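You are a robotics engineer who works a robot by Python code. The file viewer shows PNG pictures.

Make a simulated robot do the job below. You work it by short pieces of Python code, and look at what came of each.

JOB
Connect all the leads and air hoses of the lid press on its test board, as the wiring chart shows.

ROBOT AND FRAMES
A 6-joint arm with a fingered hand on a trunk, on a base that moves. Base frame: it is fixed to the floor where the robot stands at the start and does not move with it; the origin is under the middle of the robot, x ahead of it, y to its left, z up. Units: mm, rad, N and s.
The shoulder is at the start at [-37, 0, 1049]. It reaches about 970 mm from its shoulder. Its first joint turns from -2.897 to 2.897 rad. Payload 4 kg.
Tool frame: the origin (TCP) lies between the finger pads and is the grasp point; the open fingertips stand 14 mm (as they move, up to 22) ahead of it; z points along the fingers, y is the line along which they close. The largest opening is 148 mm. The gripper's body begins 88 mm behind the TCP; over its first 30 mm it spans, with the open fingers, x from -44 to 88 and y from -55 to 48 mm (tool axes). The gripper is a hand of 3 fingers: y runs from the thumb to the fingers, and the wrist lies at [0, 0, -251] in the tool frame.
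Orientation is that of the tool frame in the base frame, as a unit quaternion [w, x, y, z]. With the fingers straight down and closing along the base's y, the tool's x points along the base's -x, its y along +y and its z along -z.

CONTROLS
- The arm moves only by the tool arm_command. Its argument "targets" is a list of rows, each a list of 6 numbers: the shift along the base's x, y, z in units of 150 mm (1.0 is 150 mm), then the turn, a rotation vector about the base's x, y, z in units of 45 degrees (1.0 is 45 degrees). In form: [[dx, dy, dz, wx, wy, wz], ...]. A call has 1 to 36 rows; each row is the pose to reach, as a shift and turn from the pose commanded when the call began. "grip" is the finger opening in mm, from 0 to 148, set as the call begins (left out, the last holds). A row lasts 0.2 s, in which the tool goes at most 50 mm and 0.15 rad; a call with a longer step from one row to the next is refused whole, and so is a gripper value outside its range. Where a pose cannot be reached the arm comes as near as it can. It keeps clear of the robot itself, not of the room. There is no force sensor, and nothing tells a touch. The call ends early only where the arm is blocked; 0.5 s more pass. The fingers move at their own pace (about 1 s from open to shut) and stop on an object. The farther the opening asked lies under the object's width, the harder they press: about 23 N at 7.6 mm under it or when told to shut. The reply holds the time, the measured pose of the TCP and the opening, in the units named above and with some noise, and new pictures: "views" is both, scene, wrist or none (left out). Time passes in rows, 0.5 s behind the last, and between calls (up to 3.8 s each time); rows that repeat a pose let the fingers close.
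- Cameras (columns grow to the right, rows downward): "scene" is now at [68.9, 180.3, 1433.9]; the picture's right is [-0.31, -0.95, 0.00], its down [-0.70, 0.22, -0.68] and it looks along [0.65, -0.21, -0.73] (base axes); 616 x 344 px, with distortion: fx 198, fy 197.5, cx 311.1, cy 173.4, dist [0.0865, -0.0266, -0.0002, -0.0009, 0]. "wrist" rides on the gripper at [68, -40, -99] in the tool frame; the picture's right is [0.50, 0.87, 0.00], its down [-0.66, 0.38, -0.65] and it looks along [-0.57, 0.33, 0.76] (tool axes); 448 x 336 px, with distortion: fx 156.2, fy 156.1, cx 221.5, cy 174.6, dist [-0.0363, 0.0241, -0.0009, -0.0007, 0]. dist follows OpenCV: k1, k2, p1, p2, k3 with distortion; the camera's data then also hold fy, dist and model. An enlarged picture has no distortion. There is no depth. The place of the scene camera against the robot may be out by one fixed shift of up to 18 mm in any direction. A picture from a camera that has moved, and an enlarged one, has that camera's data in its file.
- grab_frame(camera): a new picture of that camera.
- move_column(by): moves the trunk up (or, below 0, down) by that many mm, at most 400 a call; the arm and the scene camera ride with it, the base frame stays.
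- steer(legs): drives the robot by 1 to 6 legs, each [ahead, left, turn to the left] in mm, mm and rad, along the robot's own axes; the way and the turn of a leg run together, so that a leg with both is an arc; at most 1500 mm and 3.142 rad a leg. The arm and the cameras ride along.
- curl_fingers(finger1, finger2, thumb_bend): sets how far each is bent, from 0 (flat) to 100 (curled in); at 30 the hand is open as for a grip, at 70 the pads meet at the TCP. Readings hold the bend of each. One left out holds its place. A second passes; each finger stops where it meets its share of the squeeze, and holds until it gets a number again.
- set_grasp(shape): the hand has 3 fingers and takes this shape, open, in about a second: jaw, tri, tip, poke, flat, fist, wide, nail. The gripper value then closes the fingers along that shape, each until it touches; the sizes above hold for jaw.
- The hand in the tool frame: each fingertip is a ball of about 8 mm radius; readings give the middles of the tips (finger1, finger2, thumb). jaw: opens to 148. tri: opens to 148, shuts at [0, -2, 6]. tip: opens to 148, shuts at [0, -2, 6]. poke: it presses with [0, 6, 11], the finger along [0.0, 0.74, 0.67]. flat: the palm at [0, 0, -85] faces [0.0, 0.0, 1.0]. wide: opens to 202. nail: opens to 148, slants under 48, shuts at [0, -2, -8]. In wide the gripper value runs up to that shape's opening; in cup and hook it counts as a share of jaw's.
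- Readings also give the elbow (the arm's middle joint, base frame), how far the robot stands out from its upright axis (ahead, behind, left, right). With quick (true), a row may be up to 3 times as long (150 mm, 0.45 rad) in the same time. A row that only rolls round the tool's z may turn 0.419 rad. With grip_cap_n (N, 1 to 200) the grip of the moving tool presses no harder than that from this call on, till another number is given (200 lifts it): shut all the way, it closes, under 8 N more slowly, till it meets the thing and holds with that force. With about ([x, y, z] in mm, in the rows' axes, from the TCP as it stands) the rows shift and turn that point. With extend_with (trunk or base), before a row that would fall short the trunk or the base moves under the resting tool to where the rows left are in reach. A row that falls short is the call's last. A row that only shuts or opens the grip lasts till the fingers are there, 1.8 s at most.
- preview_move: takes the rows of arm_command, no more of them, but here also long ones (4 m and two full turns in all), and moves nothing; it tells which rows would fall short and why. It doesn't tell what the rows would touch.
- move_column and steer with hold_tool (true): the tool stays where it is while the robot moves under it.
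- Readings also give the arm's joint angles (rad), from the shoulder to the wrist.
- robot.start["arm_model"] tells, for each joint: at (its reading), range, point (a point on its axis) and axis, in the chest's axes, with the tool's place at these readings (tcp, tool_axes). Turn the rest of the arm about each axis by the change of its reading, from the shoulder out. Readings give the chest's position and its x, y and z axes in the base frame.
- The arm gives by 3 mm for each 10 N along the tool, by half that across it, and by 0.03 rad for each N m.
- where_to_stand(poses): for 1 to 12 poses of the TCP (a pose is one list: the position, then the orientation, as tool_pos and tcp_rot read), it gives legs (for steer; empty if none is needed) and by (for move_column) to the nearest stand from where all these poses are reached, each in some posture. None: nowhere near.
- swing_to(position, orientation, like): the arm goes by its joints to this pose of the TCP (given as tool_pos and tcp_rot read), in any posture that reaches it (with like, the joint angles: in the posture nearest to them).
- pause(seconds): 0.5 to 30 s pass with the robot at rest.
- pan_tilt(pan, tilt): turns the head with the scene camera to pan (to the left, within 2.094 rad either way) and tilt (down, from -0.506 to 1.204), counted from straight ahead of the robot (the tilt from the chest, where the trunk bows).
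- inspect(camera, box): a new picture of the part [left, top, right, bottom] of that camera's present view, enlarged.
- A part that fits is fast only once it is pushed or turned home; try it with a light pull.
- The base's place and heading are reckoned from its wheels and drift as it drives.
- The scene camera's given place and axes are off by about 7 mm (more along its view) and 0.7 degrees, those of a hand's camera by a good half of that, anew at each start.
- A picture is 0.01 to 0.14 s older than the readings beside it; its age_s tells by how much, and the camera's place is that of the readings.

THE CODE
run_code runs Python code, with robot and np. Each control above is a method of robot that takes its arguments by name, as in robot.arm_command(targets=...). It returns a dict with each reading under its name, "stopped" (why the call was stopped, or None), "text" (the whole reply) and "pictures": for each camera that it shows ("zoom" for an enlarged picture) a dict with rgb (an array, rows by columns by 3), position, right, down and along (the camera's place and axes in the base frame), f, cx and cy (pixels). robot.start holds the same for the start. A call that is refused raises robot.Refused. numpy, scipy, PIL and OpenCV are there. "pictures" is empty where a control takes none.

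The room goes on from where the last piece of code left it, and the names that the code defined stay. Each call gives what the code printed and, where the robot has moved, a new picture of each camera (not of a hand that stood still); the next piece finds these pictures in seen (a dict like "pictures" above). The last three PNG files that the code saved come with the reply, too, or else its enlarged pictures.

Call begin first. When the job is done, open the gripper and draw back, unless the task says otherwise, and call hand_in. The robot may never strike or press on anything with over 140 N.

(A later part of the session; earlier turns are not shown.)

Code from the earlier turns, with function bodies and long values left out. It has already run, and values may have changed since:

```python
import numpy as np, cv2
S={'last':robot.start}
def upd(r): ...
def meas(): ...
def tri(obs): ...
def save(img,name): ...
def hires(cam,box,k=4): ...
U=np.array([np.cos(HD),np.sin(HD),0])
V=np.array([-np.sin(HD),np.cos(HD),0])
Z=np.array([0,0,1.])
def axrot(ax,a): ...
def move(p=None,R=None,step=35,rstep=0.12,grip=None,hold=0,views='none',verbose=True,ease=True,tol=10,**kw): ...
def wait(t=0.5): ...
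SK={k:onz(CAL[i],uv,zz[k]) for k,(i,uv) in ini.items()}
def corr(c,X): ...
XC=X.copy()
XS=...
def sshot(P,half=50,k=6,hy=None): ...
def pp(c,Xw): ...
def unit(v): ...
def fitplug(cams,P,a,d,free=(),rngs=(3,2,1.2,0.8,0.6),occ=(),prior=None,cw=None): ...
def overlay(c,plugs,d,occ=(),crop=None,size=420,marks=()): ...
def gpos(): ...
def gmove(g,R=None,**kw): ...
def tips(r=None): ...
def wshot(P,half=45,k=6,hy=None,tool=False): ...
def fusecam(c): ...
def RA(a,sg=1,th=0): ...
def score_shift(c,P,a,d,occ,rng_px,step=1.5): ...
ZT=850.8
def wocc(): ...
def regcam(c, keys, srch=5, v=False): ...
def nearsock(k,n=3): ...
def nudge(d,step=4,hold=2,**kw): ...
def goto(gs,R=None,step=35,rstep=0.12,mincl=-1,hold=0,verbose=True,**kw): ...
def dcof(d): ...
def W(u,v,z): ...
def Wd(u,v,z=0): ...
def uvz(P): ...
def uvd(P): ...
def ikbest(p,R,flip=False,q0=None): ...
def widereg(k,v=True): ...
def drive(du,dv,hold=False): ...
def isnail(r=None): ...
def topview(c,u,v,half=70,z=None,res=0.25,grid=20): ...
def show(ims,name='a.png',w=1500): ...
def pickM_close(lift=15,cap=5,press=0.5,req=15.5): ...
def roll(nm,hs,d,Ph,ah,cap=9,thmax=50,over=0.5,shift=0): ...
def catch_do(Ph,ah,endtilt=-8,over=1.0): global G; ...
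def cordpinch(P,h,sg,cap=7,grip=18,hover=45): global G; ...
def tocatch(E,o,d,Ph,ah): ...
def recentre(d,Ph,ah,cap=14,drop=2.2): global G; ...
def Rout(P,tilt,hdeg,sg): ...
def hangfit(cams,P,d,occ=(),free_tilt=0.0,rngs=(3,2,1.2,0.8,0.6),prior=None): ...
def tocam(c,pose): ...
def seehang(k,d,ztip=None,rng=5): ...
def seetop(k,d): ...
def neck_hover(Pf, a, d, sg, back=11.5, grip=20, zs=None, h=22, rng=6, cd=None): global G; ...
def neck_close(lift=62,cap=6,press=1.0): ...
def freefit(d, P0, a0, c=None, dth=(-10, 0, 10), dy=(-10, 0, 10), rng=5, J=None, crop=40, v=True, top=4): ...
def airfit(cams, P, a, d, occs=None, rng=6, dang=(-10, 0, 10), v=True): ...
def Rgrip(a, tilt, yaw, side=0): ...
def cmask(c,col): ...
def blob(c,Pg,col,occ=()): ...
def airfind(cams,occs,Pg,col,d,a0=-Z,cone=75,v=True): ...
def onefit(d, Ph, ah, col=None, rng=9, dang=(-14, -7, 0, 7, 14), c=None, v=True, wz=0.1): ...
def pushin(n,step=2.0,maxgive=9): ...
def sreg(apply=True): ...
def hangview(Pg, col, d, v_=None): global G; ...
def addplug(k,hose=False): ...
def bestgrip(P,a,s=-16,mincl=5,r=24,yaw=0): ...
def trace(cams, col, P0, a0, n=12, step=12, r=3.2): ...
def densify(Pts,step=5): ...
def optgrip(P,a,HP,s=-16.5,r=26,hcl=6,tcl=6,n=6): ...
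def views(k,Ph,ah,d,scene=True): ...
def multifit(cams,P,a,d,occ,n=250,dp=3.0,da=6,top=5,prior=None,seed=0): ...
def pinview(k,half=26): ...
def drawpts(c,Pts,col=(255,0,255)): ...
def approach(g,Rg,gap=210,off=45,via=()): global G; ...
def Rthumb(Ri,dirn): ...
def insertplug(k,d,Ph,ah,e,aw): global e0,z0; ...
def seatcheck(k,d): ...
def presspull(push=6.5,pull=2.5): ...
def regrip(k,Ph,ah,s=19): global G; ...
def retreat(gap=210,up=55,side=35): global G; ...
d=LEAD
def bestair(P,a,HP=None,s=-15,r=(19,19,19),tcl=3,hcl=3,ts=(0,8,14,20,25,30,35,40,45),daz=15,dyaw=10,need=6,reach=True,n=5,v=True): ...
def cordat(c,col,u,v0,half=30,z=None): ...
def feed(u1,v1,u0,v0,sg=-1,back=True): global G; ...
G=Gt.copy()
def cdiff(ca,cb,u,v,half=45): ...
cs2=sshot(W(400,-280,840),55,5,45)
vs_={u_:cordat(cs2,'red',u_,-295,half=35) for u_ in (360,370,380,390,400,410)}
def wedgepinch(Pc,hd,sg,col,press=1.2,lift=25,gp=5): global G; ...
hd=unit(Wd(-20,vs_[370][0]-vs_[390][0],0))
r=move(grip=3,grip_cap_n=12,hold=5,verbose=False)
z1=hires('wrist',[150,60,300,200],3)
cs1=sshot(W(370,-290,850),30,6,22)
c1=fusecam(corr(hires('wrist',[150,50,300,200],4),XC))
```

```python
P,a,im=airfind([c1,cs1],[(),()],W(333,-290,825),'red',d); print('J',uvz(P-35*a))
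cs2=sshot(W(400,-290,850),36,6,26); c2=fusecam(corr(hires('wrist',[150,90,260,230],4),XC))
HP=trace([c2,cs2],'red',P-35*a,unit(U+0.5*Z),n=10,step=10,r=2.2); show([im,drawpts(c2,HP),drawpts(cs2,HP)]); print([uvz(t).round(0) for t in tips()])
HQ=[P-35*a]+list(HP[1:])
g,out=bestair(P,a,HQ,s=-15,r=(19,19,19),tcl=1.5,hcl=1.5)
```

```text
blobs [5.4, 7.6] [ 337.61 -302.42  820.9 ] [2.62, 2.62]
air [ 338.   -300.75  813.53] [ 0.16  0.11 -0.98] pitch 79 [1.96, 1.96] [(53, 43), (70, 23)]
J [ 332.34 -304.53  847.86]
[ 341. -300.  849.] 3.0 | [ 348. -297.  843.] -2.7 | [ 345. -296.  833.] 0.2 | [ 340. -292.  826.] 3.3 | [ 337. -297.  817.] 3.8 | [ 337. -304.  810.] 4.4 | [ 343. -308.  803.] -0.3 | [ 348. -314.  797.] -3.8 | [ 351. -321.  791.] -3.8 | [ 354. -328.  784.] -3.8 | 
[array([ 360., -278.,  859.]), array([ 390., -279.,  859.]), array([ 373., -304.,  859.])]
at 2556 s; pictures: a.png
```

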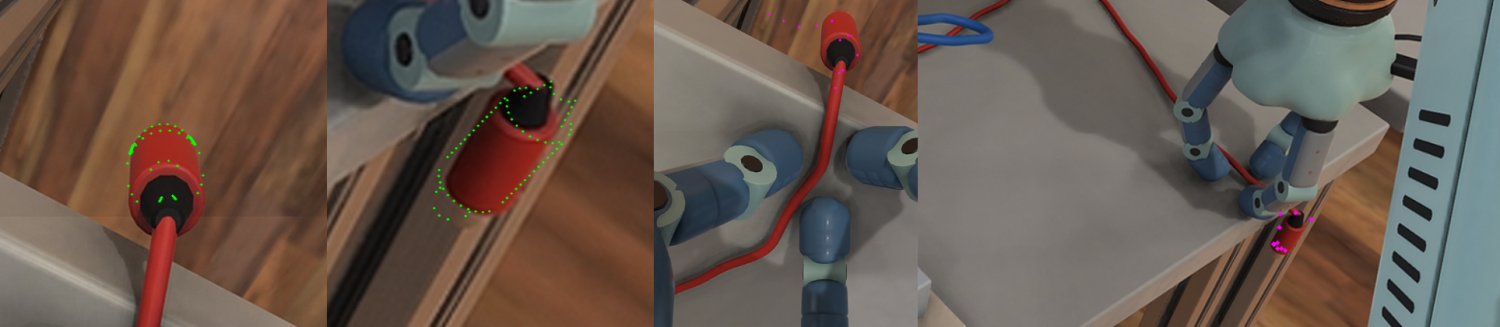

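```python
vs_={u_:cordat(c2,'red',u_,-292,half=20,z=ZT+5.5) for u_ in (370,380,390,400,410,420)}; print(vs_)
hd=unit(Wd(-20,vs_[390][0]-vs_[410][0],0)); print(uvd(hd))
G=np.array([0,-3.0,6.]); e=meas()[0]-S['p']; move(grip=24,hold=1,verbose=False)
gmove(W(398,vs_[400][0],ZT+10)-e*[1,1,0],RA(hd,1),step=6,rstep=0.06,verbose=False); gmove(W(398,vs_[400][0],ZT+6.5)-e*[1,1,0],step=4,hold=1,verbose=False); print('down',(meas()[0]-S['p']).round(1),(tips()[:,2]-ZT).round(1))
r=move(grip=3,grip_cap_n=10,hold=6,verbose=False); print(r['fingertips'],r['grip_width'])
nudge([0,0,16],step=5,hold=2); print(S['last']['fingertips'],S['last']['grip_width'])
cs1=sshot(W(370,-290,850),30,6,22); z1=hires('wrist',[150,40,300,200],3); show([cs1['rgb'],z1['rgb']])
```

```text
{370: (-290.8297383535418, 3.82568359375), 380: (-290.75, 4.0), 390: (-291.8036224976168, 4.09765625), 400: (-291.83254938852303, 4.15234375), 410: (-291.292, 3.90625), 420: (-291.1043860664275, 4.21923828125)}
[-1.   -0.03  0.  ]
down [ 1.5 -0.2  1.6] [8.2 8.  9.3]
[[7.1, 5.3, 5.4], [-6.2, 4.7, 4.0], [0.1, -9.3, 5.3]] 8.2
[[7.1, 5.3, 5.4], [-6.2, 4.7, 4.0], [0.1, -9.3, 5.3]] 8.1
at 2564 s; pictures: scene, wrist, a.png
```

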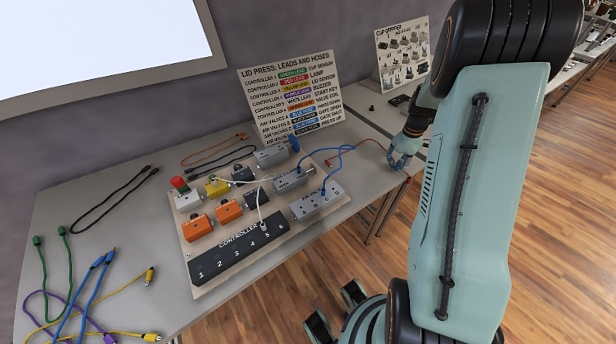

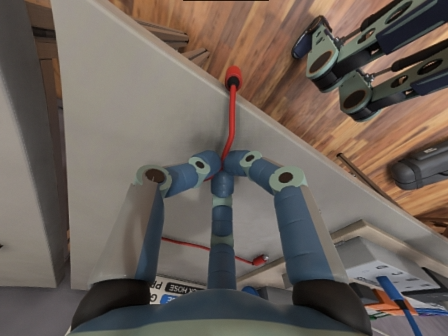

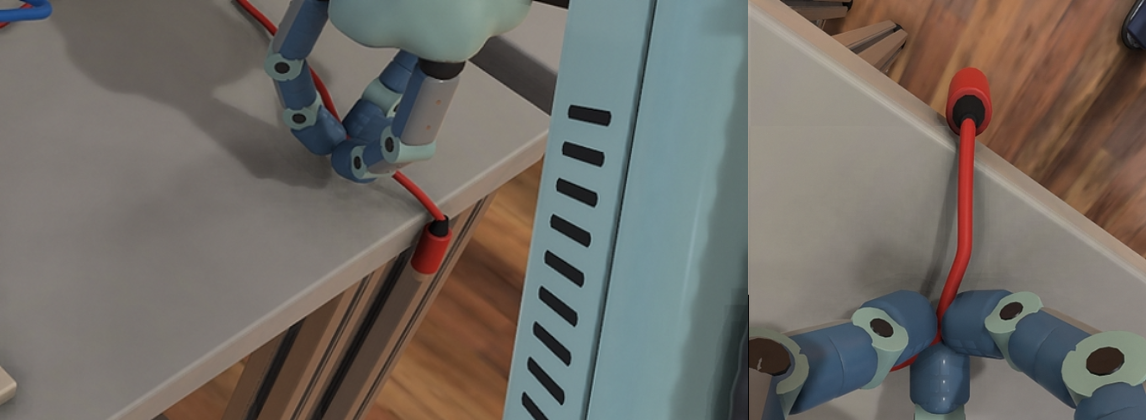

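```python
nudge([0,0,75],step=12,hold=0); print(S['last']['fingertips'],S['last']['grip_width'])
nudge(U*60+V*10+[0,0,10],step=14,hold=4); print(S['last']['fingertips'],S['last']['grip_width'])
Pg=gpos()+S['R']@np.array([45,0,55.]); c1=fusecam(wshot(Pg,60,5,60)); cs1=sshot(Pg,36,6,28); show([c1['rgb'],cs1['rgb']])
P,a,im=airfind([c1,cs1],[(),()],Pg,'red',d); pm,Rm=meas(); print(Rm.T@(P-pm),Rm.T@a); save(im,'b.png')
```

```text
[[7.7, 6.0, 4.4], [-6.2, 4.7, 4.0], [0.1, -9.3, 5.3]] 8.1
[[7.7, 6.0, 4.4], [-6.2, 4.7, 4.0], [0.1, -9.3, 5.3]] 8.1
blobs [4.1, 7.2] [ 411.   -305.04  903.02] [2.91, 2.91]
air [ 412.85 -302.73  895.86] [-0.01 -0.01 -1.  ] pitch 89 [0.1, 0.1] [(48, 21), (79, 53)]
[ 46.05 -23.47  68.57] [ 0.01 -0.01  1.  ]
at 2569 s; pictures: scene, wrist, a.png, b.png
```

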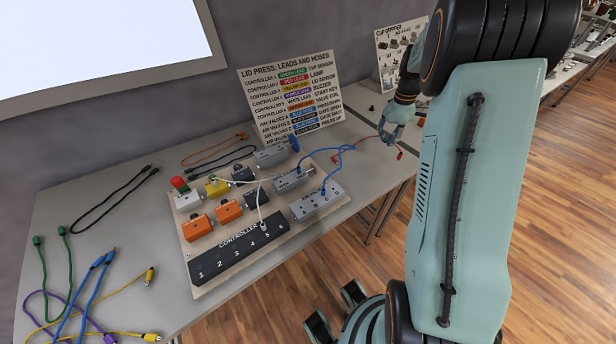

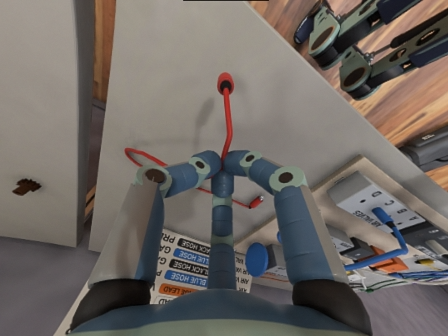

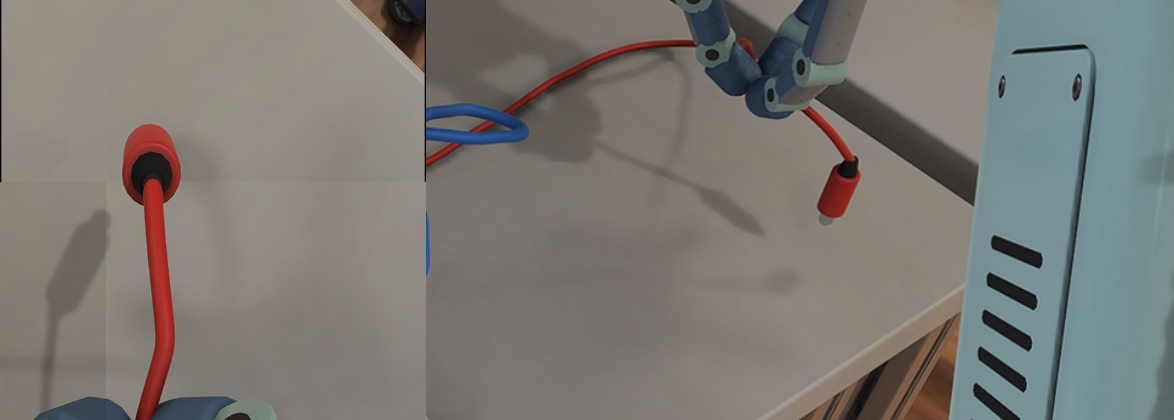

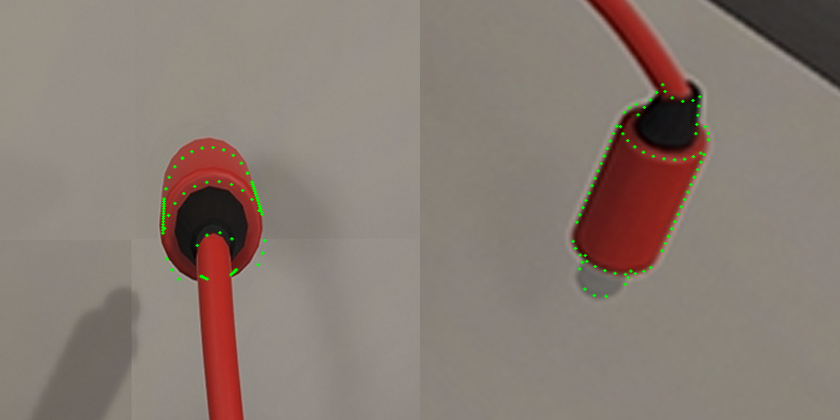

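```python
Pt=Rm.T@(P-pm); G=np.array([0,-3.0,6.])
goto([W(410,-250,965),W(385,-200,965)],RA(unit(Wd(-0.3,0.95,0)),1),step=18,verbose=True)
drive(-50,0); drive(0,170)
cs1=sshot(W(450,-60,880),95,3,60); show([cs1['rgb']]); print(S['last']['fingertips'],S['last']['grip_width'])
```

```text
at [ 385. -200.  965.] err [0.75 0.95 1.  ] grip 8.1 q [ 0.83  0.15  0.    1.94  0.17  0.94 -1.23]
None ['robot x, y, heading: [88.8, 88.1, -0.26]']
chest [  -2.47  108.75 1052.6 ] tool [ 339.5  -198.57  970.6 ]
None ['robot x, y, heading: [131.8, 254.8, -0.261]']
chest [  -0.75  280.68 1051.9 ] tool [340.29 -28.22 970.4 ]
[[7.3, 4.7, 5.2], [-6.2, 4.8, 3.7], [0.1, -9.3, 5.3]] 8.1
at 2579 s; pictures: scene, wrist, a.png
```

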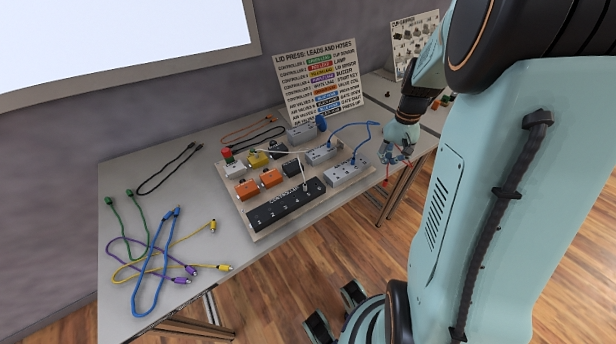

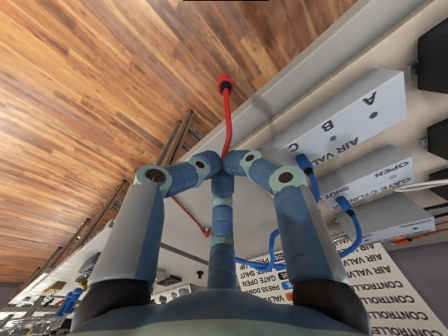

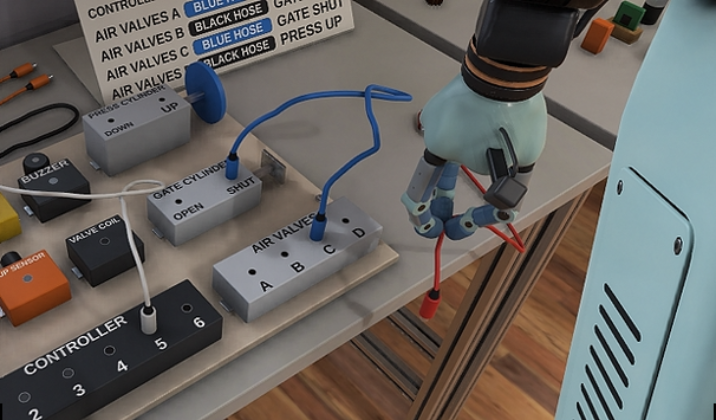

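```python
sreg()
goto([W(350,40,985),W(395,130,1000)],RA(unit(Wd(0.1,1,0)),1),step=14,verbose=True,hold=2)
cs1=sshot(W(450,-60,880),95,3,60); c1=hires('wrist',[130,170,330,300],3); show([cs1['rgb'],c1['rgb']]); print(S['last']['fingertips'],S['last']['grip_width'])
```

```text
sreg 16 [1.17 3.22] rot 1.2 res [0.7 0.2 0.2 0.2 0.3 0.1 0.  0.4 0.2 0.3 0.1 0.2 0.2 0.2 0.5 0.2]
at [ 395.  130. 1000.] err [ 0.99  1.9  -0.1 ] grip 8.0 q [ 0.41 -0.03  0.    2.01  0.08  1.   -0.36]
[[7.3, 4.7, 5.2], [-6.2, 4.8, 3.7], [0.1, -9.3, 5.3]] 8.0
at 2586 s; pictures: scene, wrist, a.png
```

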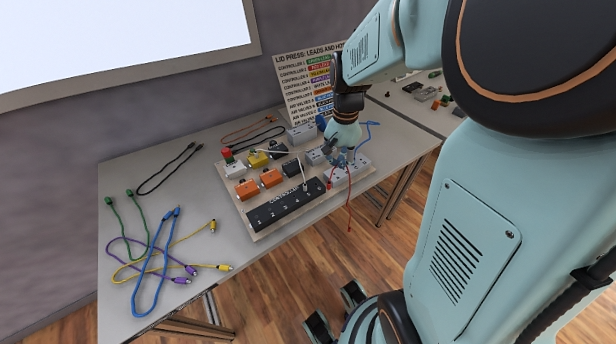

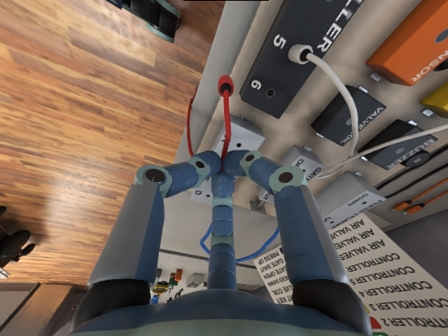

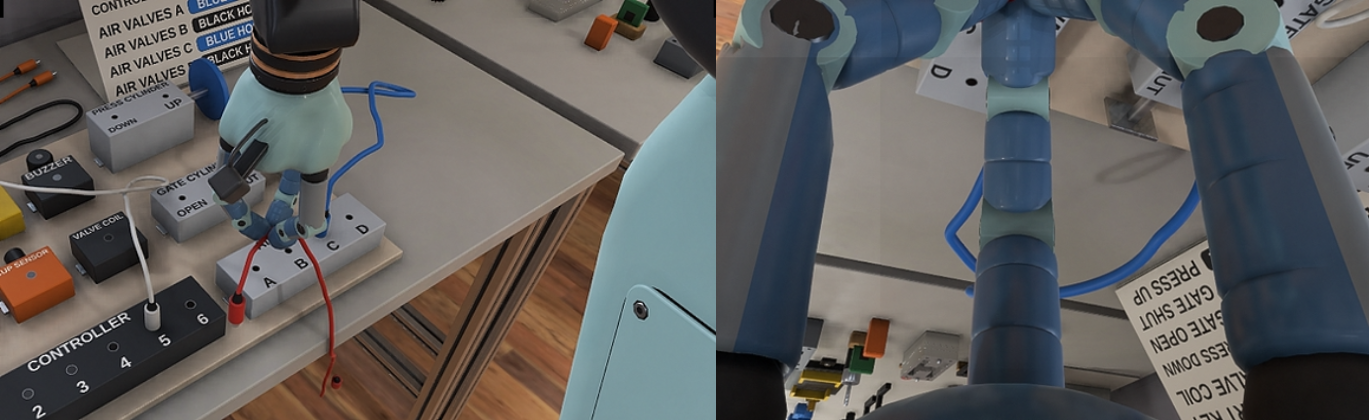

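```python
goto([W(350,140,1010)],RA(V,1),step=14,verbose=False)
drive(0,150); sreg(); wait(2)
cA=corr(robot.grab_frame(camera='scene')['pictures']['scene'],XS); cB=fusecam(corr(robot.grab_frame(camera='wrist')['pictures']['wrist'],XC))
cs1=sshot(W(340,260,800),60,4,70); show([cs1['rgb']]); print(uvz(gpos()),S['last']['fingertips'],S['last']['grip_width'])
for z in (1250,1300,1350):
    for u_,tl in ((380,20),(380,40),(550,45),(720,55)):
        R_=axrot(V,np.radians(-tl))@RA(V,1); q,e,m=ikbest(W(u_,470,z),R_); print(z,u_,tl,uvd(R_[:,2]).round(1),'%.3f %.2f'%(e,m),q.round(2))
```

```text
None ['robot x, y, heading: [170.1, 404.8, -0.258]']
chest [  -0.23  430.52 1053.5 ] tool [ 357.95  297.22 1015.7 ]
sreg 11 [1.35 0.94] rot -0.6 res [0.7 0.2 0.1 0.7 0.4 0.1 0.4 0.7 0.3 0.2 0.5]
[ 352.73  296.69 1010.49] [[7.3, 4.7, 5.2], [-6.2, 4.8, 3.7], [0.1, -9.3, 5.3]] 8.0
1250 380 20 [ 0.3  0.  -0.9] 0.000 0.69 [-0.22 -0.47  0.    1.78 -0.11  1.32  0.22]
1250 380 40 [ 0.6 -0.  -0.8] 0.000 0.52 [-0.34 -0.68  0.    2.05 -0.32  0.95  0.41]
1250 550 45 [ 0.7  0.  -0.7] 0.000 0.79 [-0.15 -0.28  0.    1.77 -0.19  0.7   0.23]
1250 720 55 [ 0.8  0.  -0.6] 0.000 1.16 [-0.1   0.1   0.    1.41 -0.19  0.5   0.21]
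1300 380 20 [ 0.3  0.  -0.9] 0.000 0.55 [-0.23 -0.43  0.    1.6  -0.12  1.46  0.21]
1300 380 40 [ 0.6 -0.  -0.8] 0.000 0.68 [-0.37 -0.65  0.    1.89 -0.31  1.09  0.39]
1300 550 45 [ 0.7  0.  -0.7] 0.000 0.95 [-0.16 -0.27  0.    1.62 -0.17  0.84  0.2 ]
1300 720 55 [ 0.8  0.  -0.6] 0.000 1.22 [-0.1   0.11  0.    1.25 -0.15  0.65  0.16]
1350 380 20 [ 0.3  0.  -0.9] 0.000 0.40 [-0.25 -0.38  0.    1.39 -0.12  1.61  0.21]
1350 380 40 [ 0.6 -0.  -0.8] 0.000 0.79 [-0.4  -0.61  0.    1.71 -0.32  1.22  0.37]
1350 550 45 [ 0.7  0.  -0.7] 0.000 1.02 [-0.16 -0.24  0.    1.44 -0.16  0.99  0.18]
1350 720 55 [ 0.8  0.  -0.6] 0.000 1.02 [-0.11  0.15  0.    1.05 -0.13  0.81  0.13]
at 2607 s; pictures: scene, wrist, a.png
```

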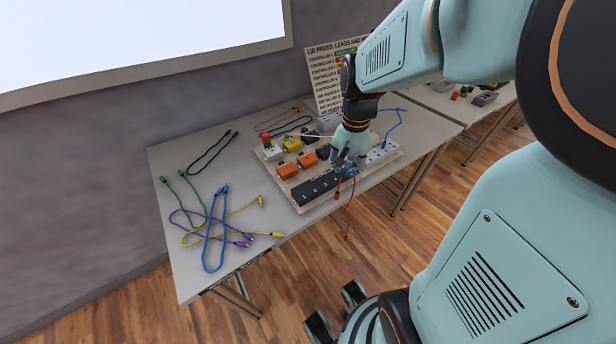

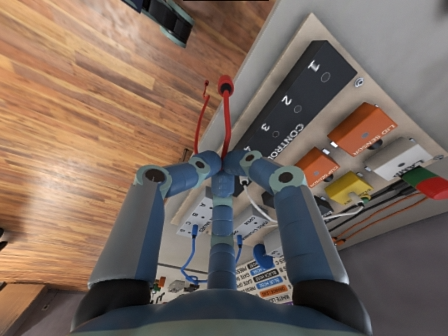

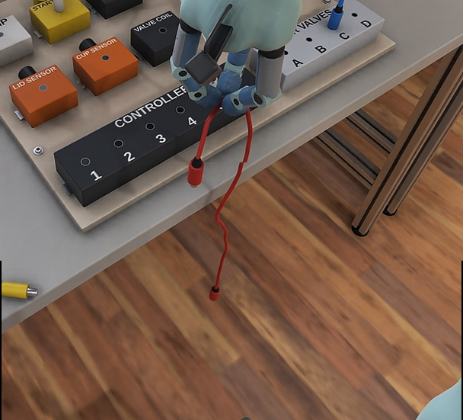

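```python
Rv=RA(V,1)
goto([W(365,400,1010),W(400,492,1020)],Rv,step=16,verbose=False); wait(1)
goto([W(480,492,1120),W(560,492,1230)],axrot(V,np.radians(-35))@Rv,step=16,verbose=True)
goto([W(630,492,1290),W(740,492,1300)],axrot(V,np.radians(-55))@Rv,step=14,verbose=True,hold=3)
print(S['last']['fingertips'],S['last']['grip_width'])
cs1=sshot(W(600,470,950),110,2,90); show([cs1['rgb']])
```

```text
at [ 560.  492. 1230.] err [ 0.45 -2.82  0.36] grip 8.0 q [-0.19 -0.15  0.    1.6  -0.17  0.93  0.24]
at [ 740.  492. 1300.] err [ 0.13 -2.1  -2.1 ] grip 8.0 q [-0.15  0.18  0.    1.14 -0.21  0.69  0.22]
[[7.3, 4.7, 5.2], [-6.2, 4.8, 3.7], [0.1, -9.3, 5.3]] 8.0
at 2629 s; pictures: scene, wrist, a.png
```

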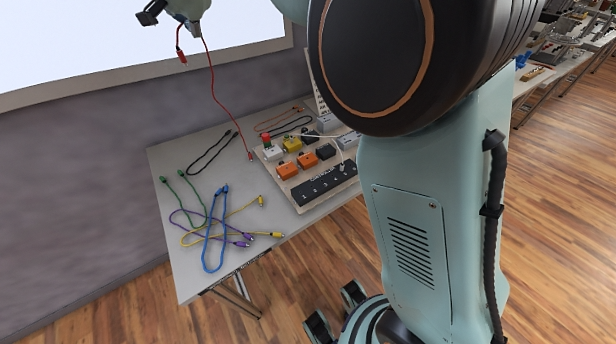

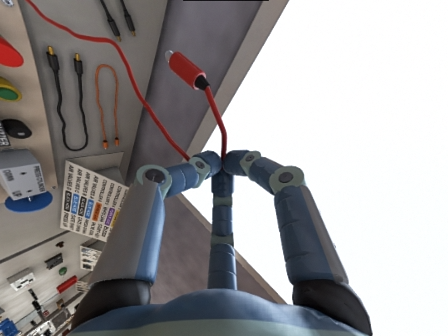

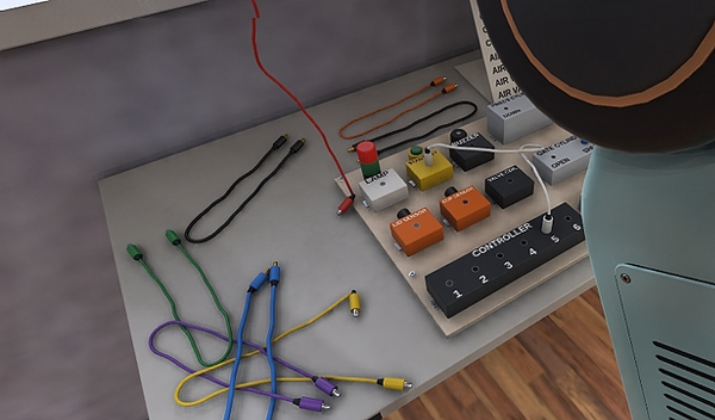

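```python
goto([W(825,500,1295)],axrot(V,np.radians(-68))@Rv,step=12,verbose=True,hold=2)
R1=axrot(V,np.radians(-40))@RA(unit(Wd(-0.5,0.85,0)),1)
goto([W(720,500,1265),W(630,490,1215)],R1,step=14,verbose=True)
Rc=RA(unit(Wd(-0.85,-0.5,0)),1)
goto([W(540,470,1120),W(490,430,1040)],Rc,step=14,verbose=True,hold=3)
print(S['last']['fingertips'],S['last']['grip_width'])
cs1=sshot(W(560,450,920),90,3,70); show([cs1['rgb']])
```

```text
at [ 825.  500. 1295.] err [ 0.57 -2.18 -0.43] grip 8.0 q [-0.14  0.35  0.    1.04 -0.35  0.41  0.35]
at [ 630.  490. 1215.] err [-0.59 -0.99 -0.46] grip 8.0 q [-0.17 -0.02  0.    1.52 -0.18  0.78 -0.29]
at [ 490.  430. 1040.] err [ 1.41 -1.15 -1.9 ] grip 7.6 q [-0.01  0.08  0.    1.73 -0.    1.15 -2.09]
[[8.5, 6.6, 5.0], [-6.2, 4.4, 3.2], [-0.6, -9.1, 5.4]] 7.6
at 2644 s; pictures: scene, wrist, a.png
```

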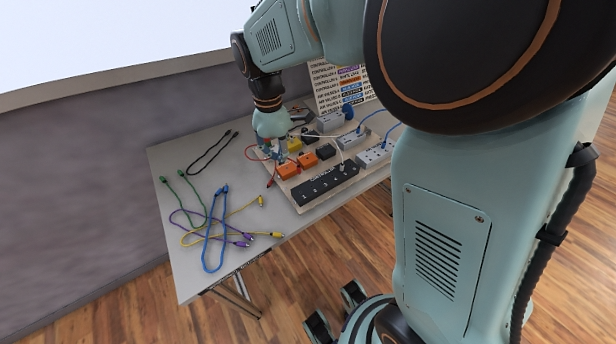

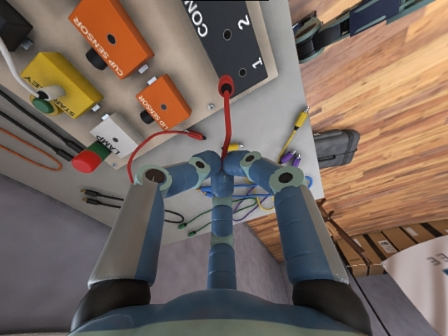

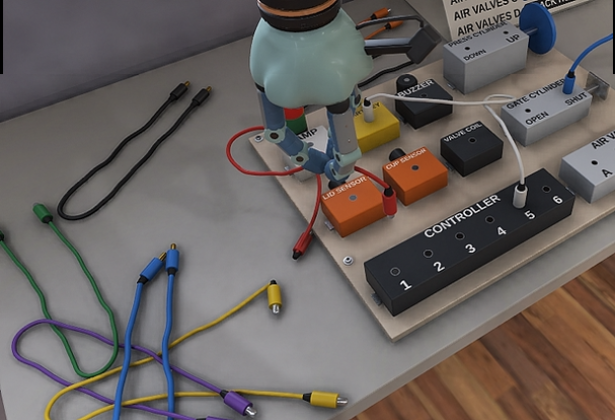

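```python
def dangle(k,d,Pt,col,v=True,rng=5):
    pm,Rm=meas(); P=pm+Rm@Pt; dx=widereg(k,False)
    cw=fusecam(wshot(P,30,6,26)); cw['position']=cw['position']+dx
    cs=sshot((P+SK[k])/2+[0,0,10],40,6,26); cs,is_=regcam(cs,nearsock(k,4),srch=5); obs=[]
    for c in (cw,cs):
        sc=c['f']/np.linalg.norm(P-c['position']); v_,sh=score_shift(c,P,-Z,d,(),rng*sc,max(1,0.4*sc)); obs.append((c,pp(c,P+13*Z)[0]+sh))
    M,e=tri(obs); P1,a1,_,info=fitplug([cw,cs],M-13*Z,-Z,d,prior=lambda P_,a_:list(a_[:2]*5),rngs=(2,1.5,1,0.7)); tip=P1+d['Lp']*a1
    if v: print('TIP',uvd(tip-SK[k]),'axis',uvd(a1).round(2),e,info,is_[-1:])
    th=np.linspace(0,2*np.pi,24,endpoint=False); circ=SK[k]+(d['Rp']+0.45)*(np.outer(np.cos(th),U)+np.outer(np.sin(th),V))
    return Rm.T@(P1-dx-pm),tip-SK[k],a1,np.hstack([overlay(c,[(P1,a1)],d,crop=34,marks=[circ]) for c in (cw,cs)])
G=Pt+[0,0,10]
goto([SK['c2']+[0,0,22]],step=12,hold=4); wait(0.5)
Pt,e,aw,im=dangle('c2',d,Pt,'red',rng=10); show([im]); print(Pt)
```

```text
at [440.35 358.91 922.03] err [-0.11 -1.86 -1.8 ] grip 7.6 q [ 0.07  0.07  0.    1.88  0.01  1.01 -2.18]
TIP [-0.64 -0.18 17.14] axis [-0.   -0.01 -1.  ] [0.25, 0.25] [(66, 60), (72, 51)] [array([ 0.5, -0.8, -0.2])]
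[ 45.95 -21.97  71.01]
at 2647 s; pictures: scene, wrist, a.png
```

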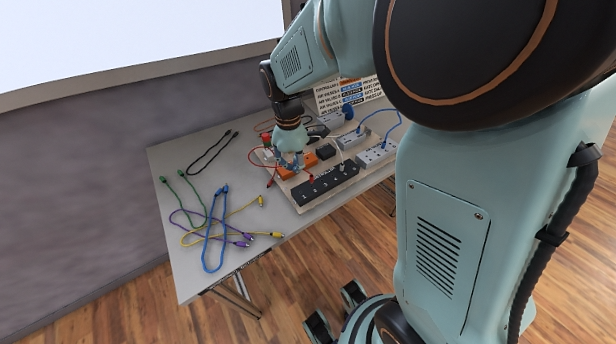

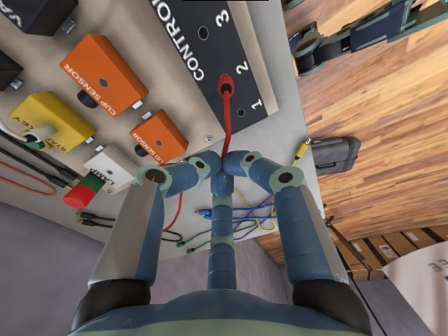

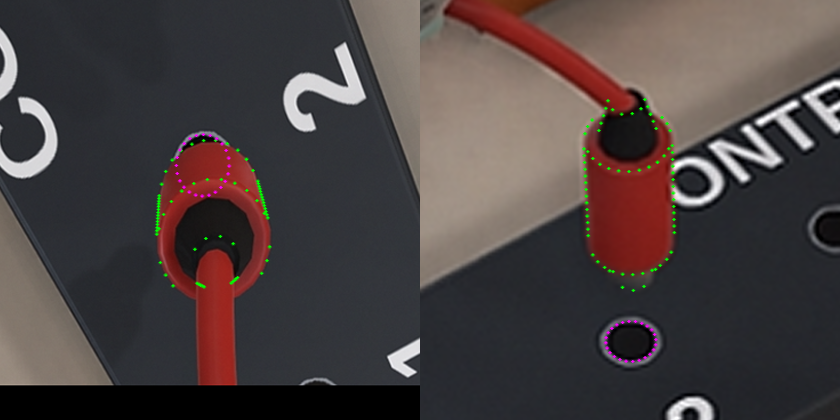

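```python
nudge(-e*[1,1,0]+[0,0,-13],step=4,hold=3); Pt,e,aw,im=dangle('c2',d,Pt,'red')
nudge(-e*[1,1,0],hold=1); nudge([0,0,-e[2]-7],step=3,hold=2)
def stand(k,d,z=-4):
    cs=sshot(SK[k]+[0,0,18],40,6,26); cs,is_=regcam(cs,[j for j in nearsock(k,5) if j!=k],srch=5); dx=widereg(k,False)
    cw=fusecam(wshot(SK[k]+[0,0,15],30,6,26)); cw['position']=cw['position']+dx; occ=wocc()
    res=multifit([cw,cs],SK[k]+[0,0,d['Lp']+z],-Z,d,occ,n=90,dp=2.5,da=6,top=4); v_,P1,a1,info=res[0]; tip=P1+d['Lp']*a1
    print('STAND tip',uvd(tip-SK[k]),'axis',uvd(a1).round(2),info); return P1,a1,np.hstack([overlay(c,[(P1,a1)],d,occ,crop=34) for c in (cw,cs)])
P1,a1,im2=stand('c2',d); show([im,im2])
```

```text
TIP [ 0.41 -0.39  6.14] axis [-0.    0.01 -1.  ] [0.09, 0.09] [(64, 56), (73, 54)] [array([ 0.7, -0.7, -0.3])]
STAND tip [-1.54 -4.53  0.27] axis [ 0.01 -0.05 -1.  ] [(56, 43), (70, 26)]
at 2653 s; pictures: scene, wrist, a.png
```

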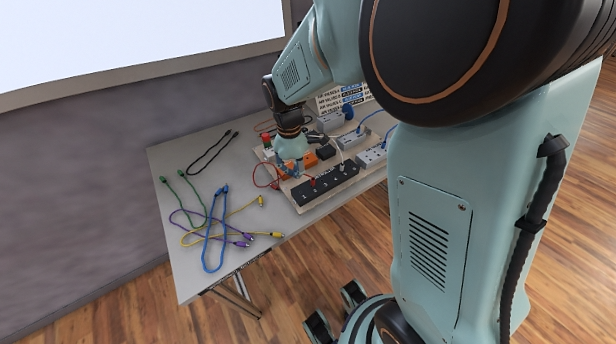

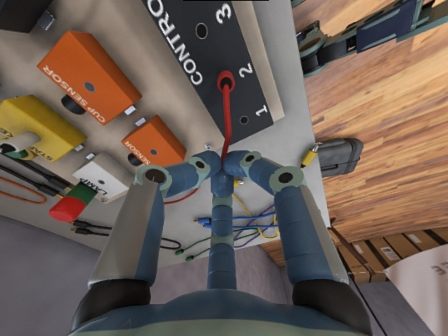

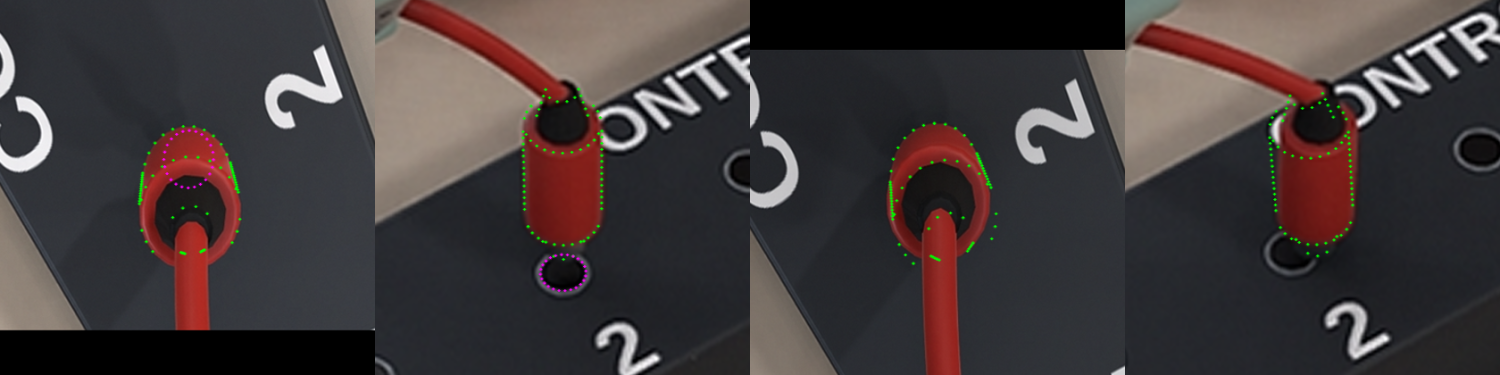

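```python
nudge([0,0,11],step=4,hold=3); Pt,e,aw,im=dangle('c2',d,Pt,'red',rng=8)
for i in range(3):
    if np.hypot(*e[:2])<0.9 and e[2]<4.5: break
    nudge(-e+[0,0,2.5],step=3,hold=3); Pt,e,aw,im=dangle('c2',d,Pt,'red')
nudge(-e*[1,1,0],hold=1); nudge([0,0,-e[2]-7],step=3,hold=2)
P1,a1,im2=stand('c2',d); show([im,im2])
```

```text
TIP [0.67 0.39 3.44] axis [-0.   -0.01 -1.  ] [0.2, 0.2] [(67, 57), (71, 56)] [array([ 0.5, -0.6, -0.3])]
STAND tip [-2.59 -5.7   0.36] axis [-0.02 -0.07 -1.  ] [(60, 41), (72, 35)]
at 2658 s; pictures: scene, wrist, a.png
```

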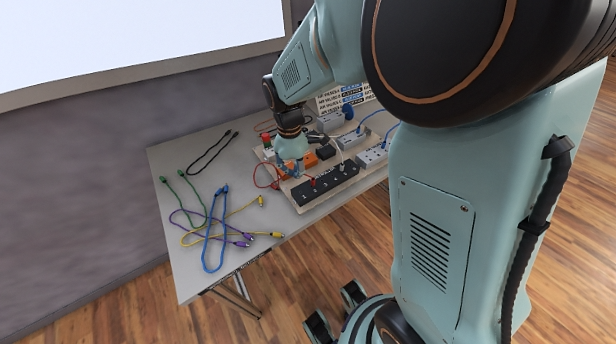

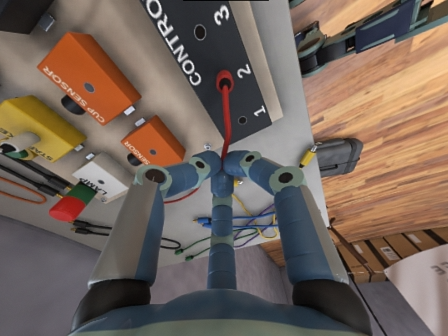

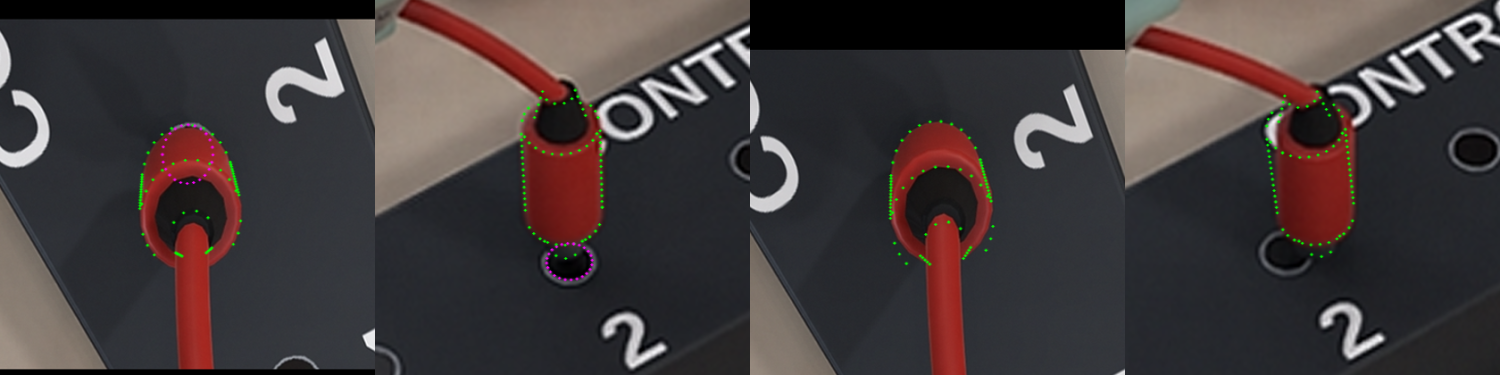

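```python
dirn=unit(Wd(2.4,5.5,0)); ims=[]
for i in range(4):
    nudge(dirn*2.2,step=2,hold=2); ims.append(pinview('c2'))
show(ims)
```

```text
at 2664 s; pictures: scene, wrist, a.png
```

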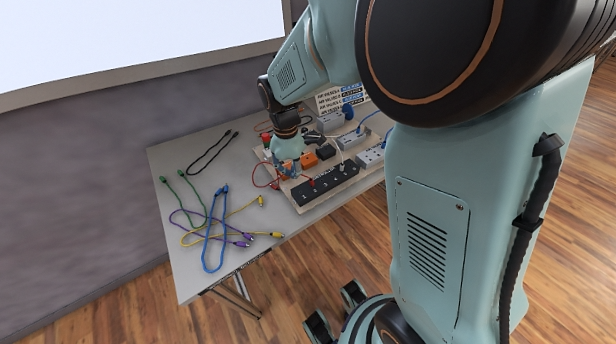

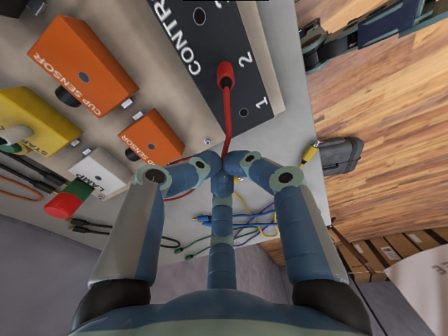

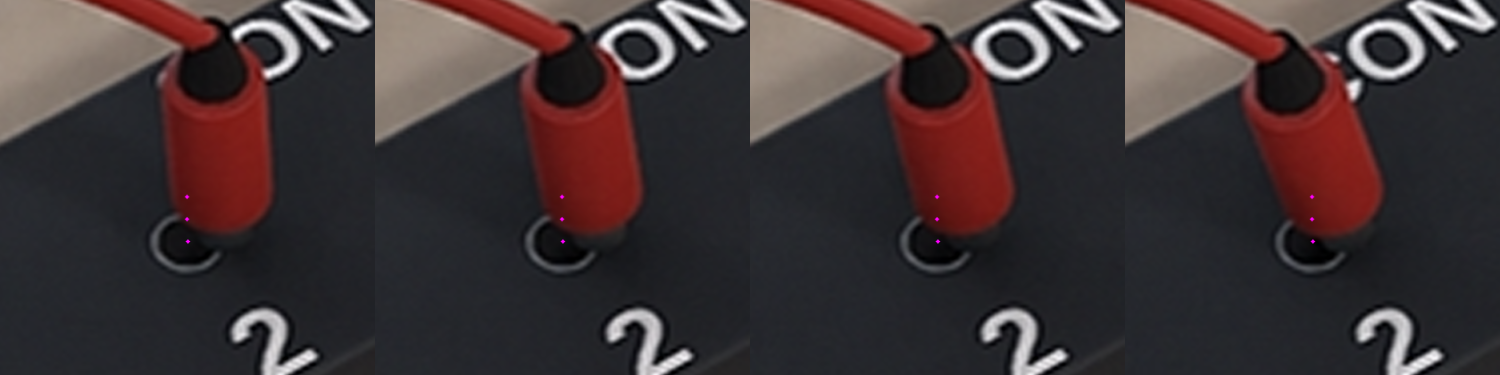

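```python
nudge([0,0,12],step=3,hold=1); nudge(-dirn*8.8,step=3,hold=4); Pt,e,aw,im=dangle('c2',d,Pt,'red',rng=8); ims=[]
for i in range(5):
    nudge(-e*[1,1,0]*(1 if e[2]>1.5 else 0)+[0,0,-1.6],step=2,hold=3); Pt,e,aw,im=dangle('c2',d,Pt,'red'); print('   hand',uvz(meas()[0]),Pt.round(1)); ims.append(pinview('c2'))
show(ims)
```

```text
TIP [0.13 0.39 4.78] axis [-0.   -0.01 -1.  ] [0.3, 0.3] [(65, 62), (72, 52)] [array([ 0.6, -0.7, -0.3])]
TIP [-0.61  0.61  3.41] axis [-0.   -0.01 -1.  ] [0.12, 0.12] [(66, 58), (73, 42)] [array([ 0.5, -0.8, -0.2])]
   hand [467.46 403.07 984.4 ] [ 45.2 -23.5  71.1]
TIP [ 0.11 -1.05  1.27] axis [-0. -0. -1.] [0.28, 0.28] [(65, 59), (74, 54)] [array([ 0.6, -0.7, -0.3])]
   hand [468.64 399.35 982.3 ] [ 45.6 -22.4  71.5]
TIP [ 0.28 -1.03 -0.15] axis [-0. -0. -1.] [0.04, 0.04] [(65, 61), (70, 57)] [array([ 0.5, -0.8, -0.2])]
   hand [468.93 399.83 981.9 ] [ 45.6 -23.   72.4]
TIP [-0.28 -5.03 -0.21] axis [-0.01 -0.06 -1.  ] [0.77, 0.77] [(69, 61), (72, 60)] [array([ 0.7, -0.8, -0.4])]
   hand [469.49 400.08 978.9 ] [ 47.6 -25.5  69.2]
TIP [-0.59 -4.31 -0.23] axis [ 0.   -0.03 -1.  ] [0.28, 0.28] [(64, 61), (72, 56)] [array([ 0.6, -0.6, -0.3])]
   hand [469.21 400.73 978.4 ] [ 48.2 -26.   67.8]
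at 2675 s; pictures: scene, wrist, a.png
```

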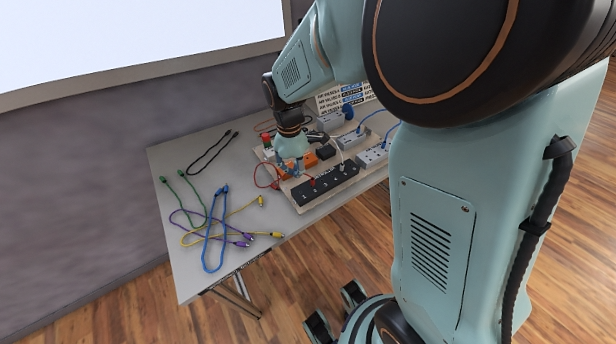

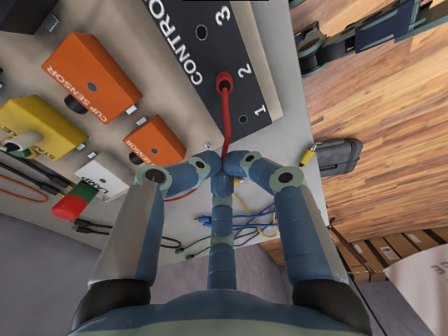

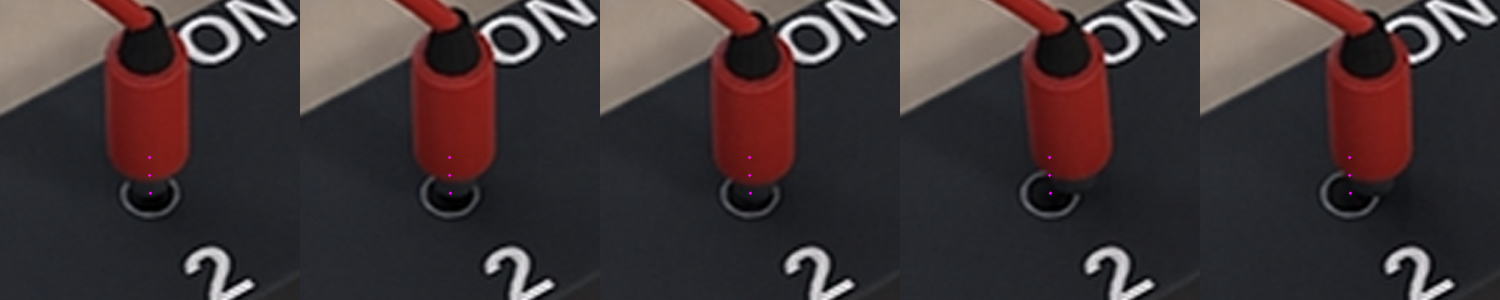

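```python
def tapin(k,d,Pt,col,n=8,bias=np.zeros(3),down=5.5,zin=-1.5):
    for i in range(n):
        Pt,e,aw,im=dangle(k,d,Pt,col,v=False,rng=7)
        if e[2]<zin and np.hypot(*e[:2])<2: print('IN',uvd(e),uvd(aw).round(2)); return Pt,True,im
        if e[2]<0.8:
            print(' missed',uvd(e).round(1)); nudge([0,0,down+2.5],step=4,hold=3); Pt,e,aw,im=dangle(k,d,Pt,col,v=False,rng=7)
        for j in range(2):
            if np.hypot(*(e-bias)[:2])<0.8 and e[2]<3.5: break
            nudge((bias-e)*[0.8,0.8,0]+[0,0,2.2-e[2]],step=3,hold=3); Pt,e,aw,im=dangle(k,d,Pt,col,v=False)
        print('aim',uvd(e).round(1),end=''); nudge((bias-e)*[0.7,0.7,0]+[0,0,-e[2]-down],step=8,hold=2,ease=False)
    return Pt,False,im
Pt,ok,im=tapin('c2',d,Pt,'red',bias=Wd(0.2,0.4,0)); show([im,pinview('c2')])
```

```text
missed [-0.6 -4.3 -0.2]
aim [0.7 0.2 2.7] missed [-5.1  0.6 -2.2]
aim [0.3 0.5 3. ] missed [ 0.6  2.3 -2.2]
aim [0.5 0.4 1.9] missed [-6.1 -2.1  0.1]
aim [0.8 0.8 2.5] missed [-5.6  1.4 -0.2]
aim [0.2 0.7 2.9] missed [ 0.4  2.1 -1.4]
aim [ 0.1 -0.2  1.8] missed [-2.   1.6 -0.4]
aim [0.3 0.4 2.4] missed [-2.6  1.5 -0.3]
aim [0.3 0.5 1.8]
at 2714 s; pictures: scene, wrist, a.png
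```

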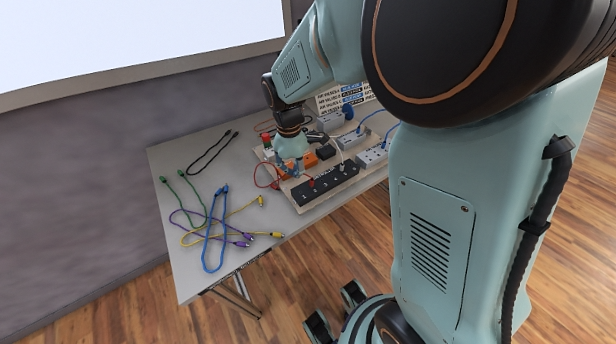

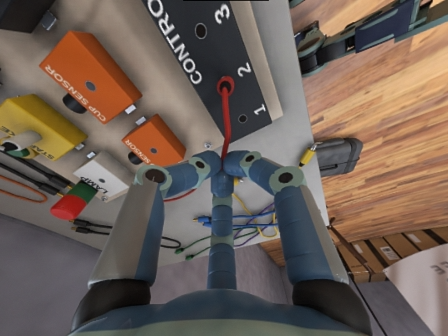

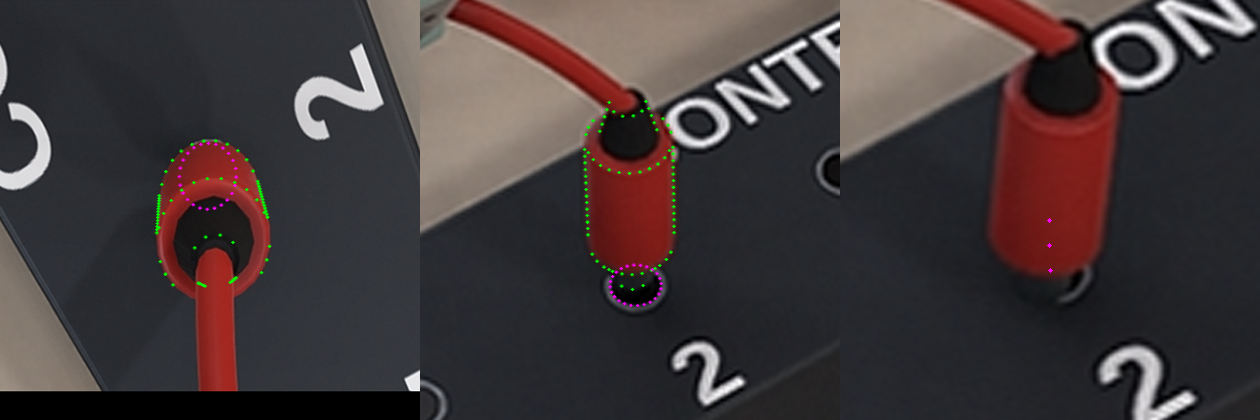

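```python
nudge([0,0,9],step=4,hold=3); Pt,e,aw,im=dangle('c2',d,Pt,'red',rng=8)
rad=unit((S['R']@Pt)*[1,1,0]); print(uvd(rad))
nudge(-e+rad*2.5+[0,0,2],step=3,hold=3); Pt,e,aw,im=dangle('c2',d,Pt,'red')
nudge(-e+rad*2.0+[0,0,-3],step=2,hold=2); ims=[pinview('c2')]
for i in range(3):
    nudge(-rad*4.5,step=2,hold=1); ims.append(pinview('c2'))
P1,a1,im2=stand('c2',d,z=-1); show(ims+[im2])
```

```text
TIP [-0.08 -0.04  3.53] axis [ 0.   -0.01 -1.  ] [0.24, 0.24] [(63, 60), (73, 57)] [array([ 0.6, -0.7, -0.3])]
[-0.53 -0.85 -0.  ]
TIP [-1.16 -0.94  3.16] axis [ 0. -0. -1.] [0.29, 0.29] [(64, 60), (71, 60)] [array([ 0.6, -0.7, -0.3])]
STAND tip [ 1.55 -1.59 -4.72] axis [-0.04  0.07 -1.  ] [(32, 23), (45, 21)]
at 2725 s; pictures: scene, wrist, a.png
```

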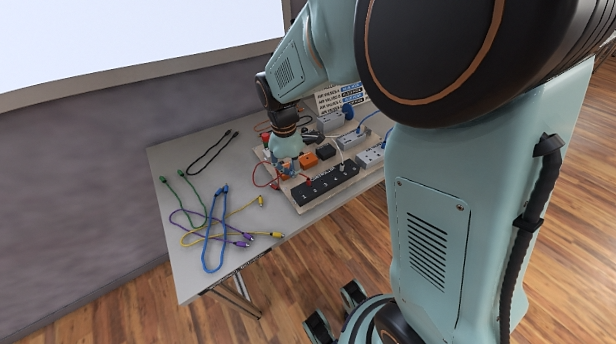

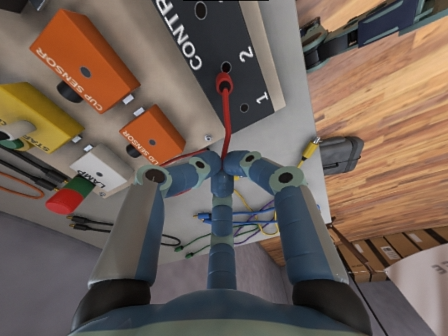

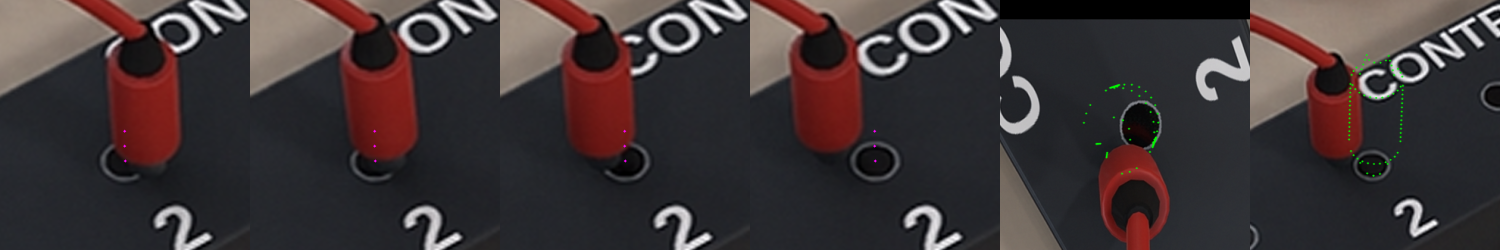

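```python
nudge([0,0,25],step=8,hold=2)
cs1=sshot(W(560,540,870),75,5,60); save(topview(cs1,570,560,240,res=0.5,grid=50),'b.png'); show([cs1['rgb']])
```

```text
at 2727 s; pictures: scene, wrist, b.png, a.png
```

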